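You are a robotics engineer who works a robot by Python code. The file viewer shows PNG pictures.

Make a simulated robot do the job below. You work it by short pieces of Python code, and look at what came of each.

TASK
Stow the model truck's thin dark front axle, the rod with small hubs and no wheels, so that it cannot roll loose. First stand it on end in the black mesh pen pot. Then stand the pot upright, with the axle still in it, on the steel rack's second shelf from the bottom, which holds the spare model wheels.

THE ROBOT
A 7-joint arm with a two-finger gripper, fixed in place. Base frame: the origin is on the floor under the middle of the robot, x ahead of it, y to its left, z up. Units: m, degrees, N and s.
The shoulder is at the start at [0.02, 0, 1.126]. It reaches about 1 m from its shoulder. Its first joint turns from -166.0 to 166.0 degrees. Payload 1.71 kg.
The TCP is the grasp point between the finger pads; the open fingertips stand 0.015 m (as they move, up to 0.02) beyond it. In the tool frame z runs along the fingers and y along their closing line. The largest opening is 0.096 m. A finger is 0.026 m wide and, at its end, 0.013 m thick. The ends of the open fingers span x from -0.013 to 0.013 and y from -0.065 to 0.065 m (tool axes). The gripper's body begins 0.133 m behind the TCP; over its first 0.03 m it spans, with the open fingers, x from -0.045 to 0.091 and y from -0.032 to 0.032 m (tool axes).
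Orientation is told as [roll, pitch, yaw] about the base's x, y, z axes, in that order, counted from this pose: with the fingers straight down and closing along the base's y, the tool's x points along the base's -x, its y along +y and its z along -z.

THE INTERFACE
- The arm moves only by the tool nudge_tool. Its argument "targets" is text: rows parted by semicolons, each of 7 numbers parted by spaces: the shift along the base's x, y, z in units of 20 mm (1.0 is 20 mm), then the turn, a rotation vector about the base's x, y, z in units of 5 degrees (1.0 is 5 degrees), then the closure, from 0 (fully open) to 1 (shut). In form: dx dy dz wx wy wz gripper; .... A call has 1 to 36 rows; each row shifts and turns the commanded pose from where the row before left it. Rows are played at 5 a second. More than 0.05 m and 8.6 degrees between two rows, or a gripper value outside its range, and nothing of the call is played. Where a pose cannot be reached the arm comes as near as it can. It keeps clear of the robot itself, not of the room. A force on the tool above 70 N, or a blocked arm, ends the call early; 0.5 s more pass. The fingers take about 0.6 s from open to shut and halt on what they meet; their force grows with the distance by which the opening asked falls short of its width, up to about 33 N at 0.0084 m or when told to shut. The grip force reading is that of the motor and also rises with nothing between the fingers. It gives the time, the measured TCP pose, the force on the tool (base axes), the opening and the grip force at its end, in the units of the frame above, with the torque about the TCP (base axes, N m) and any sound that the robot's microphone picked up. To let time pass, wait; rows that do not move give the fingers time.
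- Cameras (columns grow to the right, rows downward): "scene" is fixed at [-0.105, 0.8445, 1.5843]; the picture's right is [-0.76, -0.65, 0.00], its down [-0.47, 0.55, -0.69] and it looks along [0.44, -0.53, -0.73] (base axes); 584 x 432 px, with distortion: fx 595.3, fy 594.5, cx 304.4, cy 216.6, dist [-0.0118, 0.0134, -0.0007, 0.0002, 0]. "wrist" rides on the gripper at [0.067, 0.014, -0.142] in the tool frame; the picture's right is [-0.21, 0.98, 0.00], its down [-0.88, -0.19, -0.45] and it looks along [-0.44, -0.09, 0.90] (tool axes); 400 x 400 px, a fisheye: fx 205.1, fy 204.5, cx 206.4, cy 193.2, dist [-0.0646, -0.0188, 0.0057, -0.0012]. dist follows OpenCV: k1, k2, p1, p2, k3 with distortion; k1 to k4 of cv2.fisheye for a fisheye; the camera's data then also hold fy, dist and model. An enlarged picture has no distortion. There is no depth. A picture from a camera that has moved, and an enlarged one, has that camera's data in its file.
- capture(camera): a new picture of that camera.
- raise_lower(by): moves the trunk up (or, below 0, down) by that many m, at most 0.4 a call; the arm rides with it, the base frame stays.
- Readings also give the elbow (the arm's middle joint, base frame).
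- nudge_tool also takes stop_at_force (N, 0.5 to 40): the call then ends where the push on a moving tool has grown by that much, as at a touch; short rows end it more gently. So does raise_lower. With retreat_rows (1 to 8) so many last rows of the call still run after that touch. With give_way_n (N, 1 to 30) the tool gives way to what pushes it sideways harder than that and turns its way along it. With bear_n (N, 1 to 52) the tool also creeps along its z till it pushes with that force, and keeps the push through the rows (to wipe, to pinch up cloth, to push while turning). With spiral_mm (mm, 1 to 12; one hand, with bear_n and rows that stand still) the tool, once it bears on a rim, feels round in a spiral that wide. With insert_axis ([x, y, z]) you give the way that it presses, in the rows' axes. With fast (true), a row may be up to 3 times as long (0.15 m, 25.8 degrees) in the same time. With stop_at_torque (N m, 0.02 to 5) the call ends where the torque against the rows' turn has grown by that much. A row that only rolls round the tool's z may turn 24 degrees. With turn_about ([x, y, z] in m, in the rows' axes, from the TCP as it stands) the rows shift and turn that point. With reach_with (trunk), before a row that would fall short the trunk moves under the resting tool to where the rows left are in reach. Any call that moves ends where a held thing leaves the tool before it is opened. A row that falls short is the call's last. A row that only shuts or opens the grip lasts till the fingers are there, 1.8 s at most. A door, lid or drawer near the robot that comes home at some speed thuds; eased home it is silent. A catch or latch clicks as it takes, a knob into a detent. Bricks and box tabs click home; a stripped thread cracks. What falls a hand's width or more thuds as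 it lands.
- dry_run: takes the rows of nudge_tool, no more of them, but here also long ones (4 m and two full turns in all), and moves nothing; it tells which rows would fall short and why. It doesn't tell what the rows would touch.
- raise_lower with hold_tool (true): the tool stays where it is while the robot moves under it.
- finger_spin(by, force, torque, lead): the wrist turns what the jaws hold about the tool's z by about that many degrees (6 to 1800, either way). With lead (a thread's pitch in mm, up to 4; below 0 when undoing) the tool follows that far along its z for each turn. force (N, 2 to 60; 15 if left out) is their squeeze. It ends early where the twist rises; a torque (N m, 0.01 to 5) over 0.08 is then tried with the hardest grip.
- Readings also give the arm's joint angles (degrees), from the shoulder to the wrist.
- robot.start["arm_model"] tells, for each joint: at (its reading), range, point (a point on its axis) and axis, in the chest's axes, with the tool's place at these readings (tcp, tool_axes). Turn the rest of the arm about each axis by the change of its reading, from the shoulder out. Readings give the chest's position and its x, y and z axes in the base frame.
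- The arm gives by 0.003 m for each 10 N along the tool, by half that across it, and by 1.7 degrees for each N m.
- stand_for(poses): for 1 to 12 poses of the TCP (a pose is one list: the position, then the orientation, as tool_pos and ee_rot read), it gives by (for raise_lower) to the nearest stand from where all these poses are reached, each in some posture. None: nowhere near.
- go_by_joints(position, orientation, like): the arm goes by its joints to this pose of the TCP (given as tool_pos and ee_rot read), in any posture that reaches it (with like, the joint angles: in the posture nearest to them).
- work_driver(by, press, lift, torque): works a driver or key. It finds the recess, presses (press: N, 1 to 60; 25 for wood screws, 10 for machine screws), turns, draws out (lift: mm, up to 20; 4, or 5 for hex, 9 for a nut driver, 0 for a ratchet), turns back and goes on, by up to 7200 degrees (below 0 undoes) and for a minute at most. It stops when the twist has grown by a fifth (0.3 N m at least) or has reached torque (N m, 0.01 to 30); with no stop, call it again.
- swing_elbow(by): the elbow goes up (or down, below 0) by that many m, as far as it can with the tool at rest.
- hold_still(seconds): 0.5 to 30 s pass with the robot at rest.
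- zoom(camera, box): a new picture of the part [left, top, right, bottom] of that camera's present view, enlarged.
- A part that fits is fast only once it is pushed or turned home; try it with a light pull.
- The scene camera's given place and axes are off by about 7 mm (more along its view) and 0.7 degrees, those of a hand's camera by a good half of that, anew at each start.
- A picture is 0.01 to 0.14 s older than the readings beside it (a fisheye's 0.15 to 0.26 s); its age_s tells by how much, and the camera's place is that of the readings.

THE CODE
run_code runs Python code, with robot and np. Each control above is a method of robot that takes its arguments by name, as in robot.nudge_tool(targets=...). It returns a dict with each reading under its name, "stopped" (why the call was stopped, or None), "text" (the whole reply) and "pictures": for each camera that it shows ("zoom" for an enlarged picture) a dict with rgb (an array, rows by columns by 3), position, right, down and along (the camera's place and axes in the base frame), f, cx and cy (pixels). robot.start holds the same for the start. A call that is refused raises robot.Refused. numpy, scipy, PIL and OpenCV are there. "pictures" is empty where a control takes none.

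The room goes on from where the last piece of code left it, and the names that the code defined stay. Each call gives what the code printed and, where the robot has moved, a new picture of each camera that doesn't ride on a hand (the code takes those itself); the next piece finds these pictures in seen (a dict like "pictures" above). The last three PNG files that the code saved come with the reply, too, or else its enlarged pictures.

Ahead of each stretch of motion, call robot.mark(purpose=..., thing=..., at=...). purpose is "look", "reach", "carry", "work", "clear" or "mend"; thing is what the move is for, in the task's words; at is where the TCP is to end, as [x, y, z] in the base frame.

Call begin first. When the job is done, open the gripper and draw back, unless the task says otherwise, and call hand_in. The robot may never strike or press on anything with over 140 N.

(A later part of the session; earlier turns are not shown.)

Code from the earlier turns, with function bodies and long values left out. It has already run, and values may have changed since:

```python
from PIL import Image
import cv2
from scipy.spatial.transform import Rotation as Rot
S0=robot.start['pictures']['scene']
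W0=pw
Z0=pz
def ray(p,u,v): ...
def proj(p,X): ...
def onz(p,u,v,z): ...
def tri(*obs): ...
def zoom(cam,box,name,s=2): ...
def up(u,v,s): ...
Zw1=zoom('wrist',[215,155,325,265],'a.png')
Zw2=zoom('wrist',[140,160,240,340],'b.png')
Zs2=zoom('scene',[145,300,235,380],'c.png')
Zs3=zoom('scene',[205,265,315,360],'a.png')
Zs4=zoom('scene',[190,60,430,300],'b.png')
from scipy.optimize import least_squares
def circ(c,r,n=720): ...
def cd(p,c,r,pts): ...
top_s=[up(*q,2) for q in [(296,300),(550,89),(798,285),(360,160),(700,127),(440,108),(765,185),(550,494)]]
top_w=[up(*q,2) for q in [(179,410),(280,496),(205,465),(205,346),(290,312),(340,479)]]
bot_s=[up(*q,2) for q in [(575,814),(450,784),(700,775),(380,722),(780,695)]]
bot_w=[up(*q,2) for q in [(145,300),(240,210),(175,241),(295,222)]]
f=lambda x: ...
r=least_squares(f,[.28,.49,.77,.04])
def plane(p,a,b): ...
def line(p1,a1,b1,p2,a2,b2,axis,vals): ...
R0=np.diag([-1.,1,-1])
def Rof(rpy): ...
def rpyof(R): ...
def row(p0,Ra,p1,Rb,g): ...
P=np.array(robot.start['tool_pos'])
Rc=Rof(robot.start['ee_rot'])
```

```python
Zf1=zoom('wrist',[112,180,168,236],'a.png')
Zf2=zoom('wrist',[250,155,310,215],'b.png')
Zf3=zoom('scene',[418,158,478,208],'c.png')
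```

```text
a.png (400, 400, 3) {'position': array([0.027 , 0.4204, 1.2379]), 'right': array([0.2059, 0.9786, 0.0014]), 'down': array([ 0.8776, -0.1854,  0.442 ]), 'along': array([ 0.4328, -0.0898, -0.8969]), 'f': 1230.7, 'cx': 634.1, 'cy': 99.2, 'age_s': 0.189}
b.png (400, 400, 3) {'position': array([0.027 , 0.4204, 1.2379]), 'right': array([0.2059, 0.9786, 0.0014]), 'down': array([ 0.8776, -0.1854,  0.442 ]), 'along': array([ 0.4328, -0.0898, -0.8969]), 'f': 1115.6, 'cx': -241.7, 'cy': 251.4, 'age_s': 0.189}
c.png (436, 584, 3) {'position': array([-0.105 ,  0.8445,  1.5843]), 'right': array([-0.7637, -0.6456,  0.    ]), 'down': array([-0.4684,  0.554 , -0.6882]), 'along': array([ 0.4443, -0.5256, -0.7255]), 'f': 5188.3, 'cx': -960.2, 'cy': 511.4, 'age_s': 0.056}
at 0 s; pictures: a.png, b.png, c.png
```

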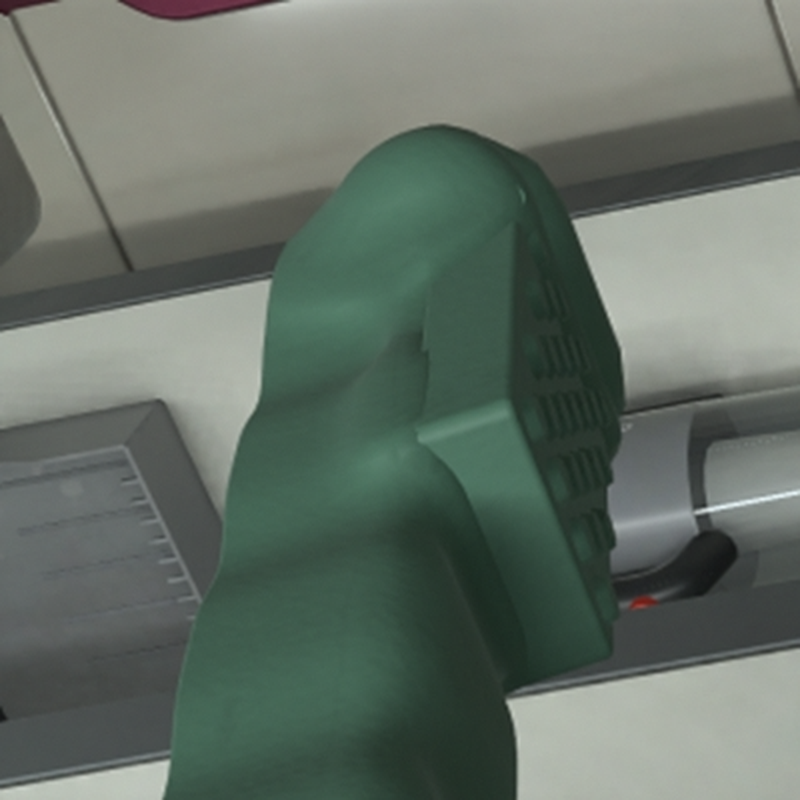

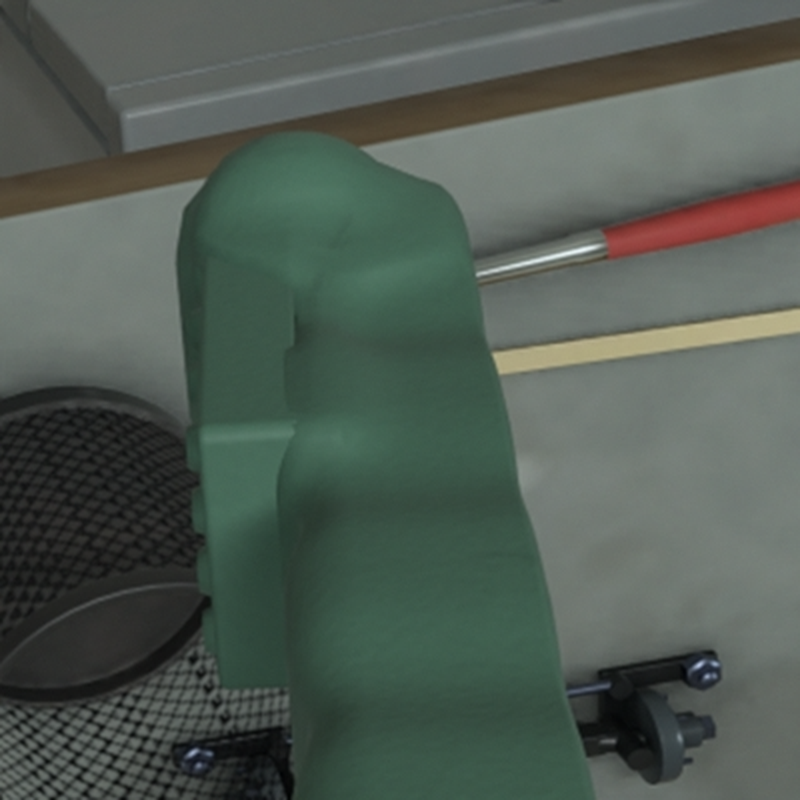

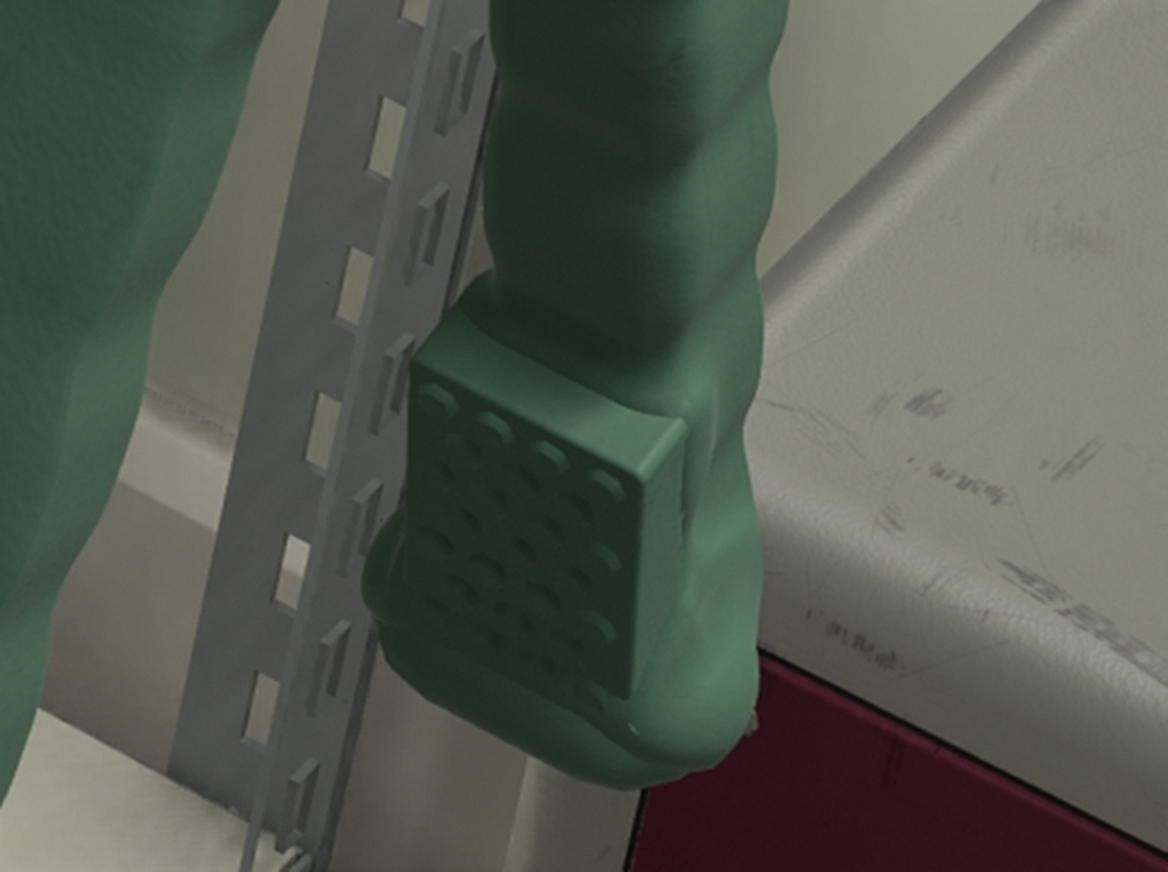

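```python
for n,(a,b) in dict(top_near=((508,405),(641,476)),top_far=((612,653),(413,362)),bot_near=((516,222),(629,697)),glint=((522,196),(633,729))).items():
    X,e=tri((Zf1,*up(*a,2)),(Zf3,*up(*b,2)));print(n,Rc.T@(X-P),e)
def ontool(p,u,v,P,R,ax,val):
    o,d=ray(p,u,v);o=R.T@(o-P);d=R.T@d;return o+d*(val-o[ax])/d[ax]
for p_,q,x in [(Zf1,(508,405),.01),(Zf1,(612,653),-.01),(Zf1,(516,222),.01),(Zf2,(203,428),.01),(Zf2,(221,686),-.01),(Zf2,(208,255),.01)]:
    print(ontool(p_,*up(*q,2),P,Rc,0,x))
am=robot.start['arm_model']
AQ=np.array(am['at']);AP=np.array(am['point']);AA=np.array(am['axis']);AA/=np.linalg.norm(AA,axis=1)[:,None]
CH=np.array(robot.start['chest position']);CA=np.array(robot.start['chest axes']).T
def fk(q,dz=0):
    R=np.eye(3);t=np.zeros(3);pts=[];axs=[]
    for i in range(7):
        pts.append(R@AP[i]+t);axs.append(R@AA[i])
        Ri=Rot.from_rotvec(AA[i]*np.radians(q[i]-AQ[i])).as_matrix()
        t=t+R@(AP[i]-Ri@AP[i]);R=R@Ri
    c=CH+[0,0,dz]
    return CA@(R@np.array(am['tcp'])+t)+c, CA@R@np.array(am['tool_axes']).T, np.array(pts)@CA.T+c, np.array(axs)@CA.T
print(fk(AQ))
def ik(p,R,q,dz=0):
    q=np.array(q,float)
    for _ in range(100):
        p0,Ra,pts,axs=fk(q,dz)
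        e=np.r_[p-p0,Rot.from_matrix(R@Ra.T).as_rotvec()]
        if np.linalg.norm(e)<2e-4:break
        J=np.vstack([np.cross(axs,p0-pts).T,axs.T])
        dq=J.T@np.linalg.solve(J@J.T+1e-4*np.eye(6),e)
        q+=np.degrees(dq*min(1,.1/np.abs(dq).max()))
    return q
def Rta(th,az): return Rof([0,-th,az])   # tool th from vertical, pointing to azimuth az, camera beneath
Rg=Rof([0,3,90]);pg=np.array([.357,.63,.79])
for az in (90,70,45,20,0):
  for th in (70,85):
    rows=[row(P,Rc,pg+[0,0,.08],Rg,.5),row(pg+[0,0,.08],Rg,[.2846,.4955,1.0],Rta(th,az),.5),row([.2846,.4955,1.0],Rta(th,az),[.2846,.4955,.885],Rta(th,az),.5)]
    print(az,th,robot.dry_run(targets=';'.join(rows))['text'])
```

```text
top_near [ 0.0107 -0.0371 -0.0293] [0.0015, 0.0015]
top_far [-0.0057 -0.0364 -0.0301] [0.0013, 0.0013]
bot_near [ 0.0102 -0.0445 -0.0037] [0.0017, 0.0017]
glint [ 0.0108 -0.0447 -0.0011] [0.0018, 0.0018]
[ 0.01   -0.0368 -0.0314]
[-0.01   -0.0392 -0.0259]
[ 0.01   -0.0432 -0.0075]
[ 0.01    0.0425 -0.0306]
[-0.01    0.0434 -0.0258]
[ 0.01    0.0493 -0.0069]
(array([0.0753, 0.4054, 1.0973]), array([[-0.9999,  0.0002,  0.0154],
       [ 0.0003,  1.    ,  0.0025],
       [-0.0154,  0.0024, -0.9999]]), array([[0.0198, 0.001 , 0.9571],
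       [0.0198, 0.0009, 1.1266],
       [0.0288, 0.0213, 1.2452],
       [0.0528, 0.1065, 1.5156],
       [0.0614, 0.2168, 1.4854],
       [0.0714, 0.4048, 1.3542],
       [0.0725, 0.405 , 1.2843]]), array([[ 0.    ,  0.0001, -1.    ],
       [-0.9157,  0.402 , -0.    ],
       [ 0.074 ,  0.1682,  0.983 ],
       [-0.9939,  0.0937,  0.0587],
       [ 0.0435,  0.8195, -0.5715],
       [-0.999 ,  0.0424, -0.0153],
       [ 0.0154,  0.0025, -0.9999]]))
90 70 every row is in reach
90 85 every row is in reach
70 70 every row is in reach
70 85 every row is in reach
45 70 every row is in reach
45 85 every row is in reach
20 70 every row is in reach
20 85 every row is in reach
0 70 every row is in reach
0 85 every row is in reach
at 0 s; pictures: scene
```

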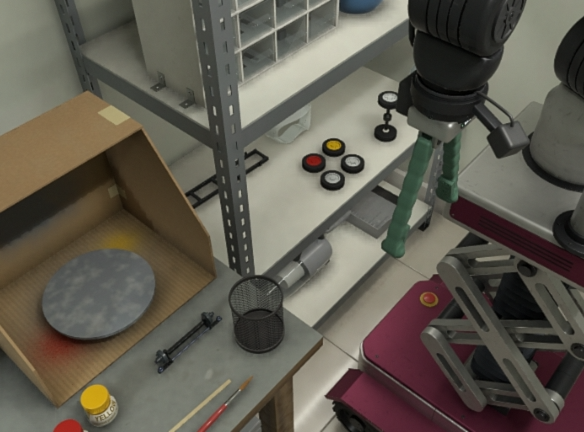

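```python
from scipy.spatial.transform import Slerp
from scipy.interpolate import BSpline, PchipInterpolator
ST=dict(robot.start)
def cur(): return np.array(ST['tool_pos'],float),Rof(ST['ee_rot'])
def ease(n):
    t=np.arange(1,n+1)/n; return t*t*(3-2*t)
def bez(c,s):
    c=[np.array(x,float) for x in c]
    while len(c)>1: c=[a*(1-s)+b*s for a,b in zip(c,c[1:])]
    return c[0]
def slerp(Ra,Rb,s): return Rot.from_rotvec(Rot.from_matrix(Rb@Ra.T).as_rotvec()*s).as_matrix()@Ra
def rows_of(path,start=None):
    p,R=start or cur();out=[]
    for p1,R1,g in path:
        out.append(row(p,R,p1,R1,g));p,R=np.array(p1),R1
    return ';'.join(out)
def steps(path,start=None):
    a=np.array([[float(v) for v in r.split()] for r in rows_of(path,start).split(';')])
    return (np.linalg.norm(a[:,:3],axis=1).max()*.02,np.linalg.norm(a[:,3:6],axis=1).max()*5)
def play(path,**k):
    global ST
    r=robot.nudge_tool(targets=rows_of(path),**k);ST=r;print(r['text']);return r
def G(w): return float(np.clip(1-w/.096,0,1))
p0,Ra=cur();Rg=Rof([0,3,90]);p1=np.array([.357,.622,.85])
path=[(bez([p0,[.33,.61,1.02],p1],s),slerp(Ra,Rg,s),G(.096-.046*s)) for s in ease(18)]
print(steps(path),robot.dry_run(targets=rows_of(path))['text'])
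robot.mark(purpose='reach',thing="the model truck's front axle",at=[.357,.628,.79])
play(path)
W1=robot.capture(camera='wrist')['pictures']['wrist']
Image.fromarray(W1['rgb']).resize((1200,1200),Image.LANCZOS).save('w.png')
def zoomat(cam,pic,pts,m,name,s=2):
    uv=proj(pic,pts);c=(uv.min(0)+uv.max(0))/2;h=(uv.max(0)-uv.min(0))/2+m
    H,W=pic['rgb'].shape[:2]
    return zoom(cam,[int(max(0,c[0]-h[0])),int(max(0,c[1]-h[1])),int(min(W,c[0]+h[0])),int(min(H,c[1]+h[1]))],name,s)
Za1=zoomat('wrist',W1,[[.357,.51,.78],[.357,.65,.78]],12,'a.png',3)
Za2=zoomat('wrist',W1,[[.357,.628,.78]],30,'b.png',3)
```

```text
(np.float64(0.03849287113219797), np.float64(7.472287651716842)) every row is in reach
time: 4.8
tool_pos: [0.355, 0.6205, 0.851]
ee_rot: [0.2, 2.9, 90.0]
ft_force: [0.5, -0.2, 0.1]
torque: [0.02, 0.02, 0.0]
width: 0.0521
gripper_force: 0.0
joint angles: [-54.3, 71.3, 25.5, 47.5, -28.3, 68.1, -14.5]
elbow: [0.2353, 0.3299, 1.2236]
joints allow a turn about the tool's z of: [210.0, -160.0]
trunk travel left (down, up): [-0.205, 0.18]
chest position: [0.0186, 0.001, 1.1261]
chest axes: [[0.9999, -0.0001, -0.0166], [0.0001, 1.0, -0.0001], [0.0166, 0.0001, 0.9999]]
a.png (400, 400, 3) {'position': array([0.3414, 0.5611, 0.9966]), 'right': array([-0.9782,  0.2074, -0.0095]), 'down': array([0.1864, 0.898 , 0.3986]), 'along': array([ 0.0912,  0.3881, -0.917 ]), 'f': 457.8, 'cx': 227.8, 'cy': 379.9, 'age_s': 0.174}
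b.png (400, 400, 3) {'position': array([0.3414, 0.5611, 0.9966]), 'right': array([-0.9782,  0.2074, -0.0095]), 'down': array([0.1864, 0.898 , 0.3986]), 'along': array([ 0.0912,  0.3881, -0.917 ]), 'f': 1320.5, 'cx': 195.4, 'cy': 342.3, 'age_s': 0.174}
at 5 s; pictures: scene, w.png, a.png, b.png
```

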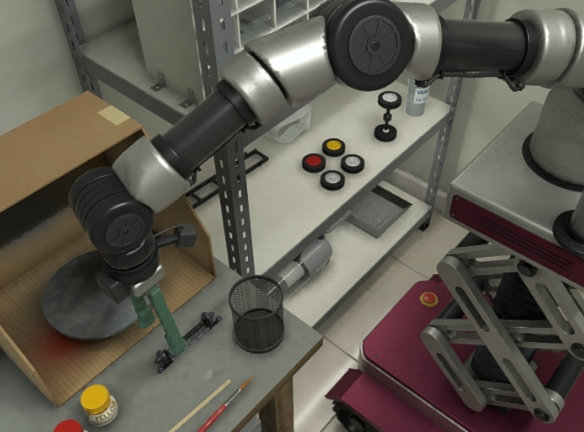

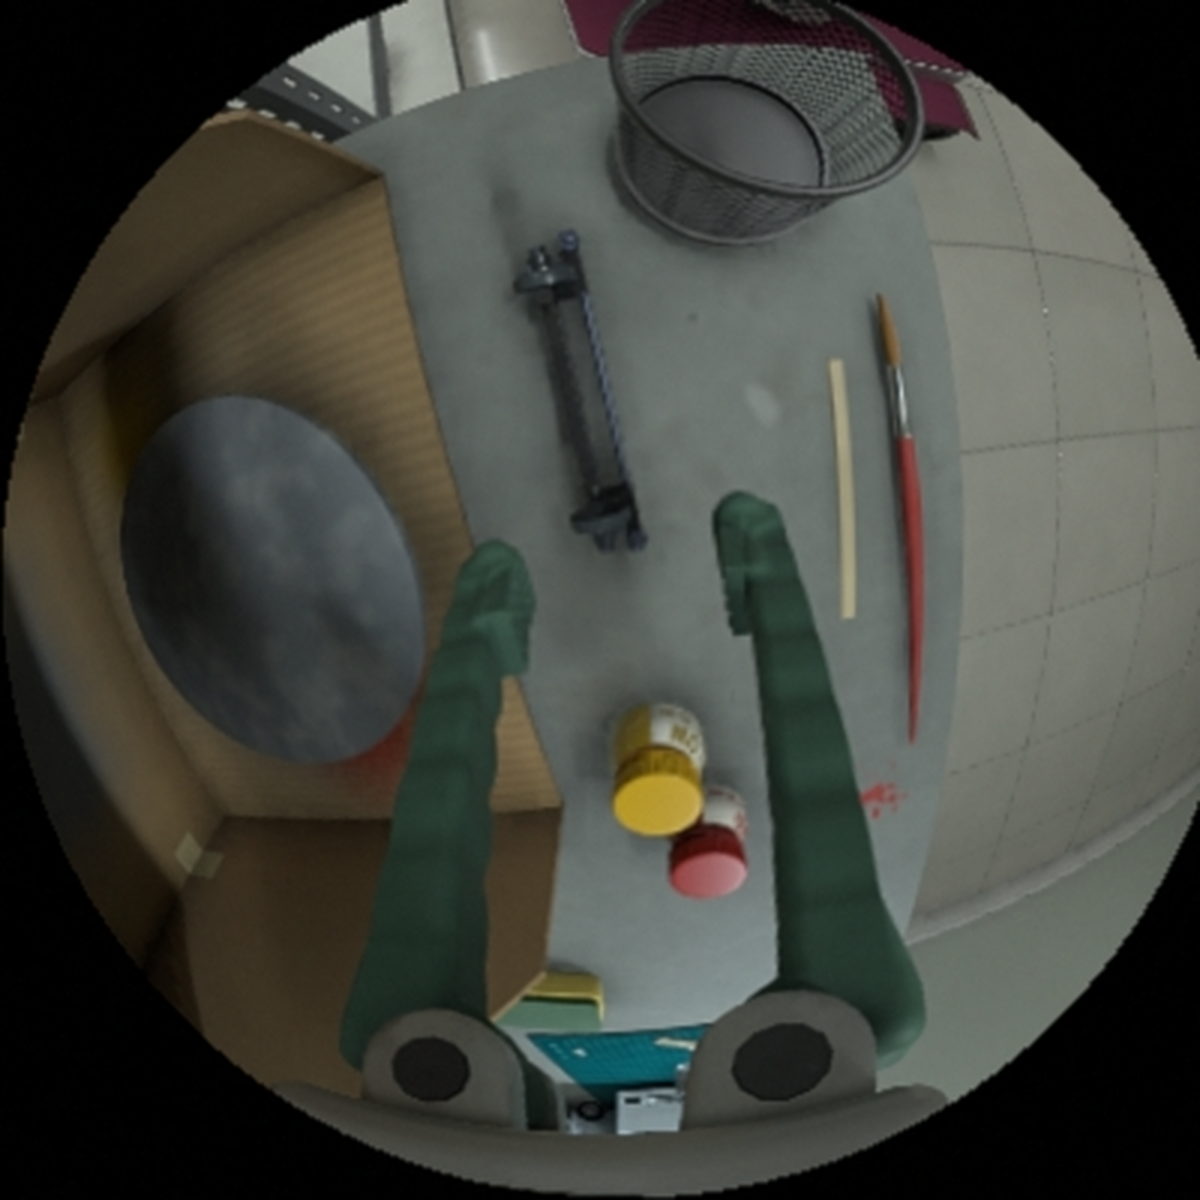

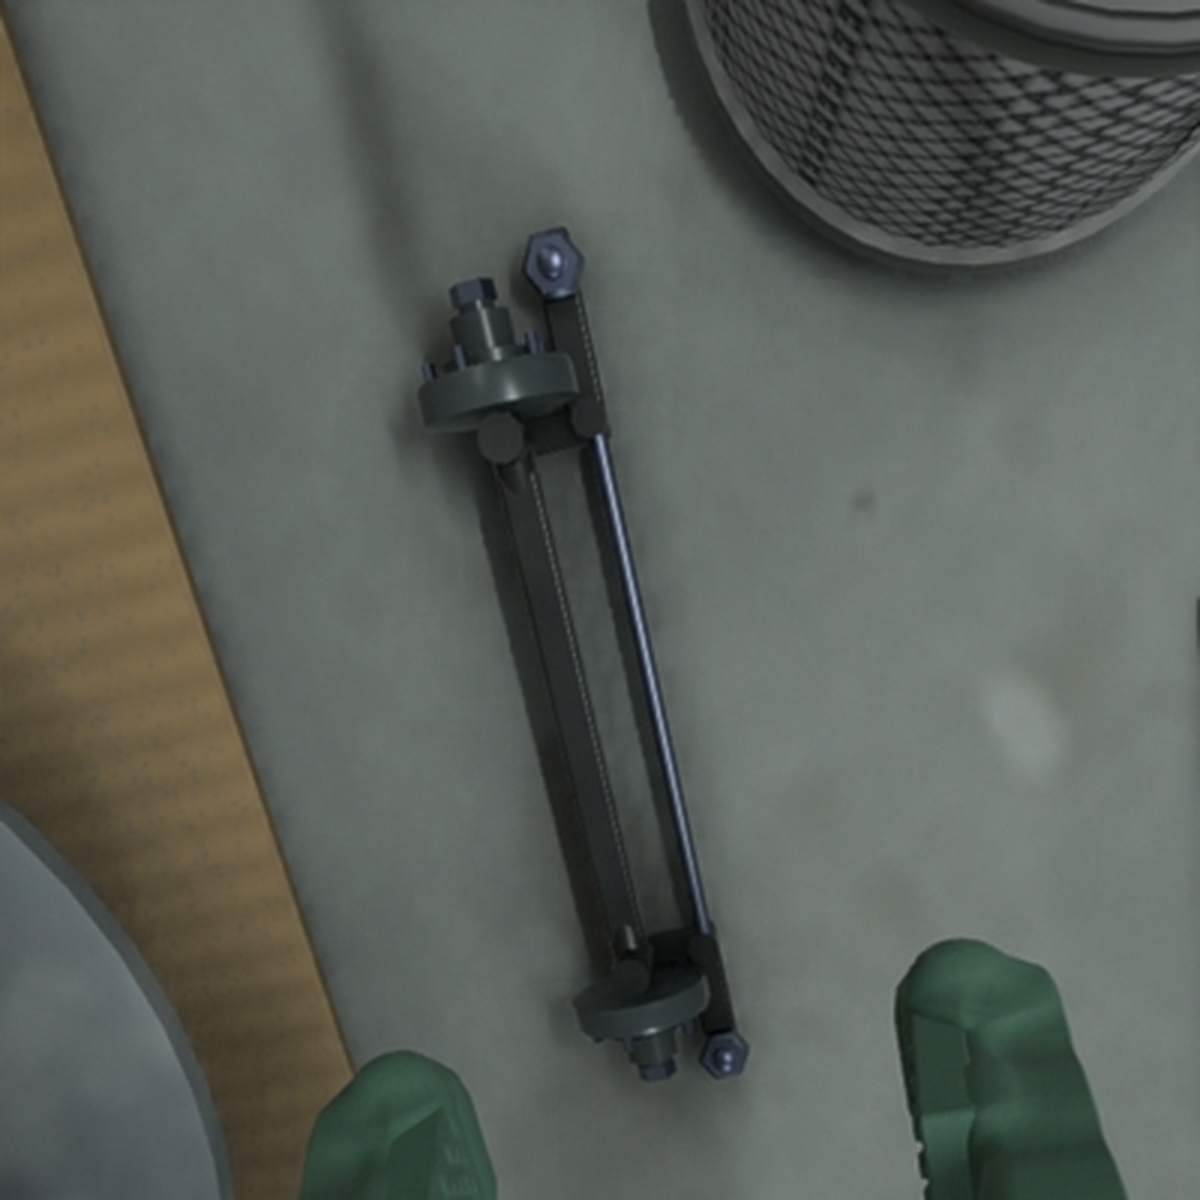

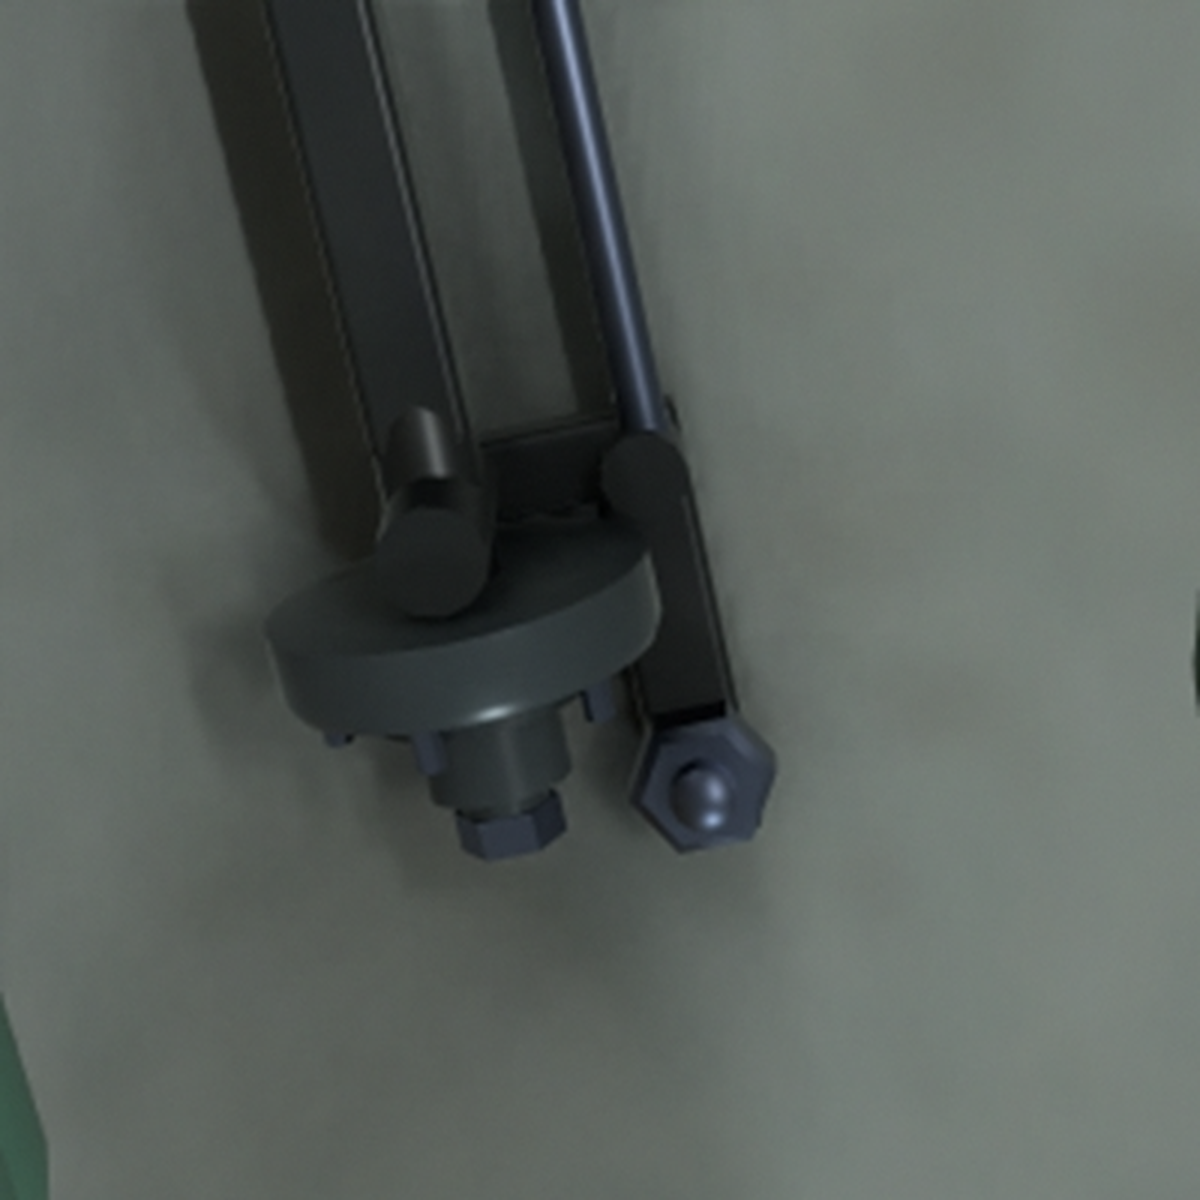

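```python
P1,R1=cur()
def tag(p,pose): p['pose']=pose
for p_ in (W0,Zw1,Zw2,Zf1,Zf2): tag(p_,(P,Rc))
for p_ in (W1,Za1,Za2): tag(p_,(P1,R1))
def corr(p,x):
    q=dict(p)
    if 'pose' in p:
        R=p['pose'][1];dp=R@x[6:9];dR=Rot.from_rotvec(R@x[9:12]).as_matrix()
    else: dp=x[:3];dR=Rot.from_rotvec(x[3:6]).as_matrix()
    q['position']=p['position']+dp
    for k in ('right','down','along'): q[k]=dR@p[k]
    return q
OB=dict(
 nutL=[(Zs2,*up(259,745,2)),(Zw1,*up(577,361,2)),(Za2,*up(701,797,3))],
 nutR=[(Zs2,*up(897,188,2)),(Zw1,*up(308,408,2)),(Za1,*up(552,261,3))],
 kingL=[(Zs2,*up(308,553,2)),(Za2,*up(433,563,3))],
 kingR=[(Zs2,*up(729,193,2)),(Za1,*up(500,438,3))],
 jL=[(Zs2,*up(374,655,2)),(Za2,*up(643,472,3))],
 jR=[(Zs2,*up(799,278,2)),(Za1,*up(588,417,3))],
 rodL=[(Zs2,*up(392,651,2)),(Za2,*up(640,430,3))],
 rodR=[(Zs2,*up(796,301,2)),(Za1,*up(599,435,3))],
 spot=[(Zs2,*up(887,543,2)),(Za1,*up(863,502,3))],
 boxc=[(Zs3,*up(188,110,2)),(Zw1,*up(201,535,2)),(W1,*up(384,177,3))],
 boxc2=[(S0,*up(174,1220,3)),(W0,*up(1012,648,3)),(W1,*up(563,803,3))],
 tabc=[(Zs3,*up(1163,652,2)),(Zw1,*up(70,149,2))],
 stick1=[(Z0,308.5,405),(W1,*up(836,360,3))],
 stick2=[(Zw1,*up(709,164,2)),(W1,*up(848,618,3))],
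 ycap=[(S0,*up(284,1187,3)),(W0,*up(1012,631,3)),(W1,*up(658,807,3))],
 ch1=[(Zs4,*up(431,354,2)),(Zw2,*up(294,405,2))],
 knee=[(Zs4,*up(219,637,2)),(Zw2,*up(657,367,2))],
 pad1=[(Zf1,*up(508,405,2)),(Zf3,*up(641,476,2))],
 pad2=[(Zf1,*up(612,653,2)),(Zf3,*up(413,362,2))],
 pad3=[(Zf1,*up(516,222,2)),(Zf3,*up(629,697,2))],
)
def tri2(obs,x):
    L=[ray(corr(p,x),u,v)+(np.hypot(.5/p['f'],.0012),) for p,u,v in obs]
    w=np.ones(len(L))
    for _ in range(2):
        A=np.zeros((3,3));b=np.zeros(3)
        for (o,d,s),wi in zip(L,w):
            M=(np.eye(3)-np.outer(d,d))*wi**2;A+=M;b+=M@o
        X=np.linalg.solve(A,b);w=np.array([1/(s*np.linalg.norm(X-o)+.0002) for o,d,s in L])
    return X,np.concatenate([(np.eye(3)-np.outer(d,d))@(X-o)*wi for (o,d,s),wi in zip(L,w)])
def res(x):
    r=[x[:3]/.006,x[3:6]/np.radians(.5),x[6:9]/.003,x[9:12]/np.radians(.3)]
    for k,o in OB.items(): r.append(tri2(o,x)[1])
    w,y1,z1,y2,z2=x[12:17]
    for p_,q,X in [(Zf1,(508,405),(w,-y1,z1)),(Zf1,(612,653),(-w,-y1,z1)),(Zf1,(516,222),(w,-y2,z2)),(Zf2,(203,428),(w,y1,z1)),(Zf2,(221,686),(-w,y1,z1)),(Zf2,(208,255),(w,y2,z2))]:
        r.append((proj(corr(p_,x),P+Rc@np.array(X))[0]-up(*q,2))/3)
    return np.concatenate(r)
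sol=least_squares(res,np.r_[np.zeros(12),.009,.04,-.025,.047,0],x_scale=.003)
CX=sol.x;print(CX,sol.cost)
for k,o in OB.items():
    X,e=tri2(o,CX);print(k,X,np.abs(e).max().round(1))
Zt=zoomat('scene',S0,[P1,P1+[0,0,.04],[.357,.63,.77]],22,'a.png')
im=cv2.resize(Zt['rgb'],None,fx=2,fy=2,interpolation=cv2.INTER_CUBIC)
for y in (-.033,.033):
  for x_ in (-.013,.013):
    for z_ in (0,.018):
        u,v=proj(corr(Zt,CX),P1+R1@[x_,y,z_])[0];cv2.circle(im,(int(2*u+.5),int(2*v+.5)),3,(255,0,0) if z_ else (255,255,0),-1)
Image.fromarray(im).save('a.png')
```

```text
[-0.0015  0.001   0.0019 -0.0009  0.0019  0.0087  0.0005 -0.0015  0.0005
  0.0035  0.0035  0.004   0.0086  0.0412 -0.0258  0.0483 -0.0007] 6.054521218281536
nutL [0.3567 0.6429 0.7666] 0.4
nutR [0.3565 0.5192 0.7664] 0.2
kingL [0.3681 0.6215 0.7793] 0.0
kingR [0.3685 0.5404 0.7776] 0.2
jL [0.3561 0.6224 0.7659] 0.0
jR [0.3563 0.5394 0.7661] 0.2
rodL [0.3558 0.6201 0.7645] 0.3
rodR [0.3554 0.5418 0.7634] 0.0
spot [0.3174 0.5593 0.7588] 0.3
boxc [0.4244 0.462  0.7604] 0.7
boxc2 [0.425  0.7793 0.7613] 0.8
tabc [0.2079 0.4313 0.7587] 0.1
stick1 [0.2641 0.5838 0.7607] 0.3
stick2 [0.2708 0.6982 0.7616] 0.3
ycap [0.3682 0.7415 0.8112] 1.0
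ch1 [ 0.7647 -0.0187  0.5281] 0.1
knee [0.4213 0.4631 0.8743] 0.2
pad1 [0.0873 0.3617 1.118 ] 0.1
pad2 [0.1047 0.3619 1.1182] 0.1
pad3 [0.087  0.3548 1.0927] 0.1
a.png (436, 584, 3) {'position': array([-0.105 ,  0.8445,  1.5843]), 'right': array([-0.7637, -0.6456,  0.    ]), 'down': array([-0.4684,  0.554 , -0.6882]), 'along': array([ 0.4443, -0.5256, -0.7255]), 'f': 2809.7, 'cx': 976.8, 'cy': -361.6, 'age_s': 0.107}
at 5 s; pictures: a.png
```

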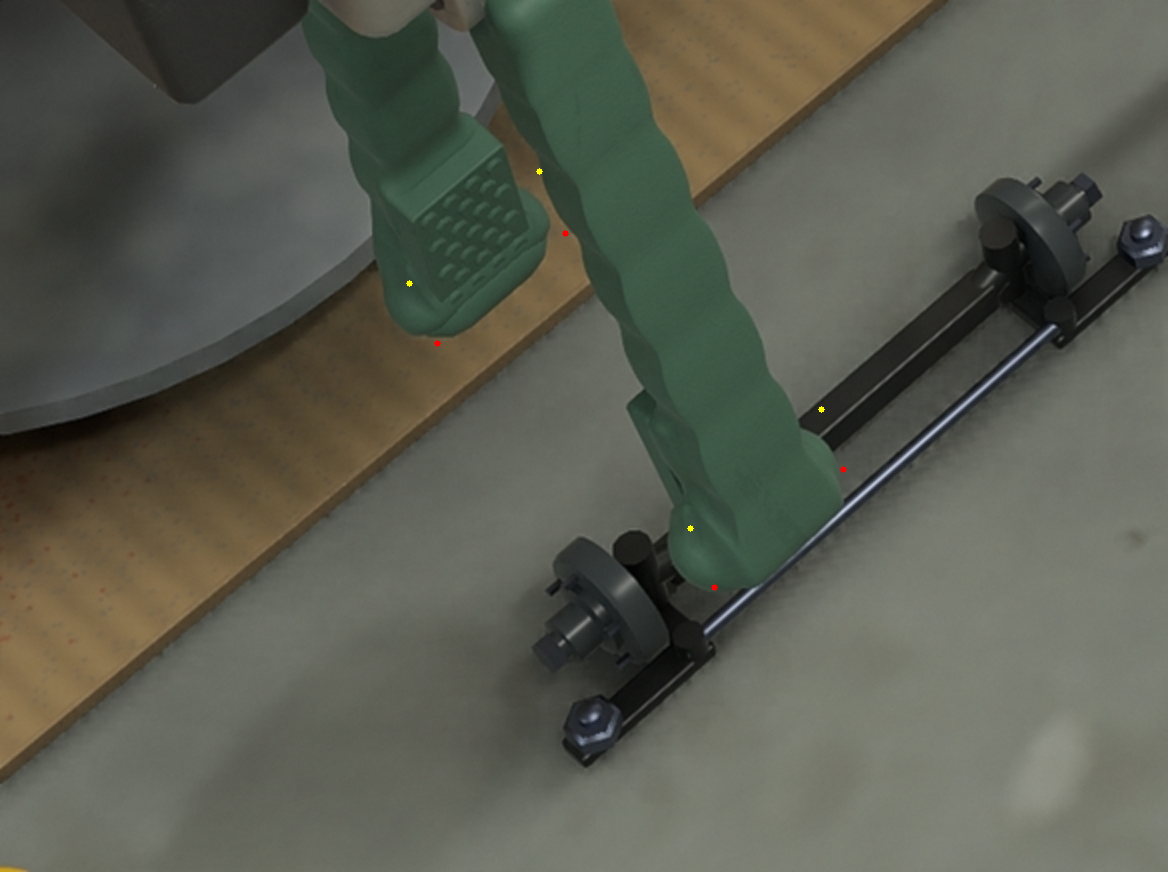

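```python
C=lambda p: corr(p,CX)
for n,(u,v,z) in dict(discA=(266,635,.771),discB=(284,700,.771),discC=(648,545,.771),discD=(661,610,.771),nut=(776,768,.764),joint=(687,468,.765),spind=(515,845,.771)).items(): print(n,onz(C(Za2),*up(u,v,3),z))
print('far end',onz(C(Za1),*up(548,228,3),.761),onz(C(Za1),*up(472,280,3),.771))
p0,Ra=cur();Rg=Rof([0,1,90]);p1=np.array([.3668,.631,.790])
path=[(bez([p0,[.3668,.631,.825],p1],s),slerp(Ra,Rg,s),G(.05-.004*s)) for s in ease(7)]
print(steps(path),robot.dry_run(targets=rows_of(path))['text'])
play(path)
def wcap(name=None):
    q=robot.capture(camera='wrist')['pictures']['wrist'];tag(q,cur())
    if name: Image.fromarray(q['rgb']).resize((1200,1200),Image.LANCZOS).save(name)
    return q
W2=wcap()
Zb=zoomat('wrist',W2,[[.367,.63,.775]],55,'a.png',3);tag(Zb,cur())
Zt=zoomat('scene',S0,[[.367,.63,.78]],32,'b.png')
```

```text
discA [0.3798 0.6261 0.771 ]
discB [0.3797 0.6302 0.771 ]
discC [0.3564 0.6254 0.771 ]
discD [0.3565 0.6294 0.771 ]
nut [0.352 0.643 0.764]
joint [0.3535 0.6229 0.765 ]
spind [0.3682 0.6421 0.771 ]
far end [0.3564 0.514  0.761 ] [0.3679 0.5197 0.771 ]
(np.float64(0.013410191050093207), np.float64(0.40672933260339117)) every row is in reach
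time: 6.6
tool_pos: [0.3665, 0.6302, 0.7895]
ee_rot: [0.2, 1.4, 89.9]
ft_force: [0.1, 0.1, 0.2]
torque: [0.02, -0.01, -0.02]
width: 0.046
gripper_force: 0.1
joint angles: [-55.1, 79.2, 24.7, 40.2, -28.5, 65.4, -16.7]
elbow: [0.239, 0.3405, 1.1665]
joints allow a turn about the tool's z of: [200.0, -160.0]
trunk travel left (down, up): [-0.205, 0.18]
chest position: [0.0187, 0.001, 1.1261]
chest axes: [[0.9999, -0.0001, -0.0167], [0.0001, 1.0, -0.0001], [0.0167, 0.0001, 0.9999]]
a.png (400, 400, 3) {'position': array([0.3538, 0.5687, 0.9331]), 'right': array([-0.9779,  0.2087, -0.0028]), 'down': array([0.1879, 0.8861, 0.4238]), 'along': array([ 0.0909,  0.414 , -0.9058]), 'f': 690.0, 'cx': 201.4, 'cy': 250.2, 'age_s': 0.191}
b.png (436, 584, 3) {'position': array([-0.105 ,  0.8445,  1.5843]), 'right': array([-0.7637, -0.6456,  0.    ]), 'down': array([-0.4684,  0.554 , -0.6882]), 'along': array([ 0.4443, -0.5256, -0.7255]), 'f': 4032.3, 'cx': 1285.3, 'cy': -729.3, 'age_s': 0.057}
at 7 s; pictures: scene, a.png, b.png
```

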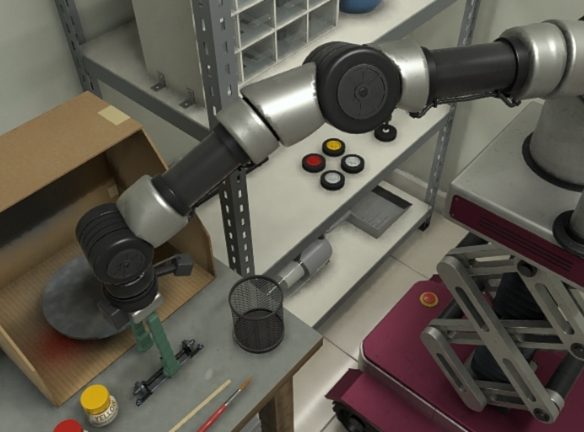

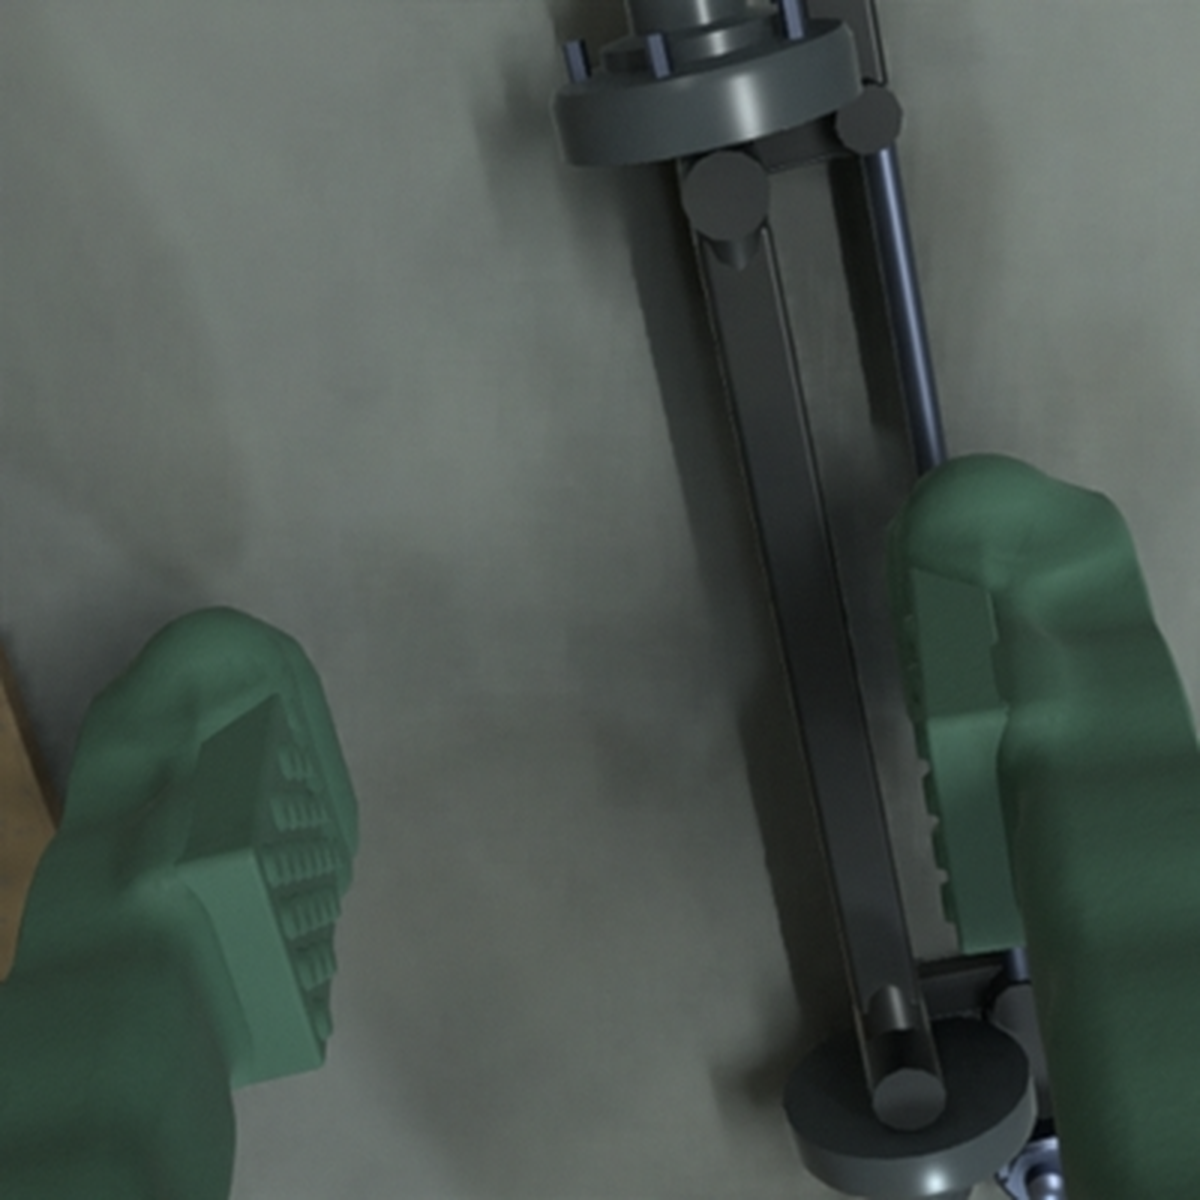

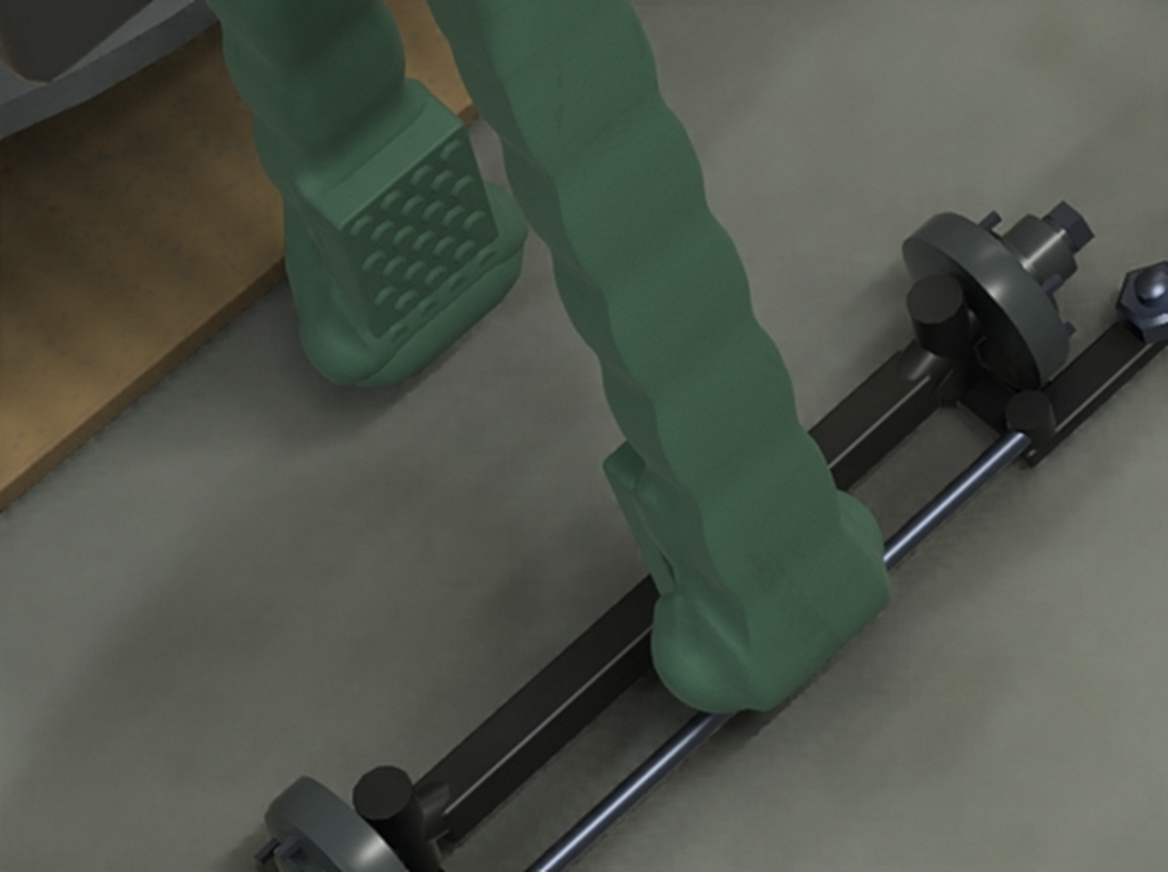

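```python
W2=wcap('w.png')
Zc=zoomat('wrist',W2,[[.35,.555,.77],[.35,.69,.77]],14,'a.png',3);tag(Zc,cur())
Zd=zoom('scene',[120,265,300,415],'b.png')
for n,a,b in [('kingR',(726,196),(936,300)),('kingL',(909,1099),(383,791)),('jR',(868,119),(1029,411)),('rodR',(879,152),(1024,437))]:
    print(n,tri2([(Zb,*up(*a,3)),(Zt,*up(*b,2))],CX))
P2,R2=cur()
for n,a,b in [('pad top +x',(251,851),(463,124)),('pad top -x',(324,1066),(341,229)),('pad bot +x',(277,695),(497,236))]:
    X,e=tri2([(Zb,*up(*a,3)),(Zt,*up(*b,2))],CX);print(n,X,R2.T@(X-P2),e)
```

```text
a.png (400, 400, 3) {'position': array([0.3538, 0.5687, 0.9331]), 'right': array([-0.9779,  0.2087, -0.0028]), 'down': array([0.1879, 0.8861, 0.4238]), 'along': array([ 0.0909,  0.414 , -0.9058]), 'f': 415.4, 'cx': 161.7, 'cy': 289.9, 'age_s': 0.191}
b.png (436, 584, 3) {'position': array([-0.105 ,  0.8445,  1.5843]), 'right': array([-0.7637, -0.6456,  0.    ]), 'down': array([-0.4684,  0.554 , -0.6882]), 'along': array([ 0.4443, -0.5256, -0.7255]), 'f': 1722.6, 'cx': 565.8, 'cy': -140.3, 'age_s': 0.057}
kingR (array([0.3534, 0.5963, 0.7772]), array([-0.0843, -0.0998, -0.0171,  0.2725,  0.3227,  0.0552]))
kingL (array([0.3523, 0.6768, 0.7786]), array([-0.161 , -0.1031, -0.0697,  0.4643,  0.2974,  0.201 ]))
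jR (array([0.3413, 0.5951, 0.7647]), array([-0.0667, -0.0899, -0.0089,  0.2078,  0.2802,  0.0277]))
rodR (array([0.3406, 0.598 , 0.7631]), array([-0.1996, -0.262 , -0.0291,  0.618 ,  0.8111,  0.09  ]))
pad top +x [0.3929 0.6258 0.81  ] [ 0.0048 -0.0263 -0.0205] [-0.2429 -0.1077 -0.1253  0.8224  0.3644  0.4242]
pad top -x [0.3926 0.6433 0.81  ] [-0.0126 -0.026  -0.021 ] [-0.2857 -0.1095 -0.1545  0.9375  0.3595  0.507 ]
pad bot +x [0.3951 0.6254 0.7835] [ 0.0046 -0.0286  0.006 ] [-0.241  -0.13   -0.1145  0.7676  0.4141  0.3646]
at 7 s; pictures: w.png, a.png, b.png
```

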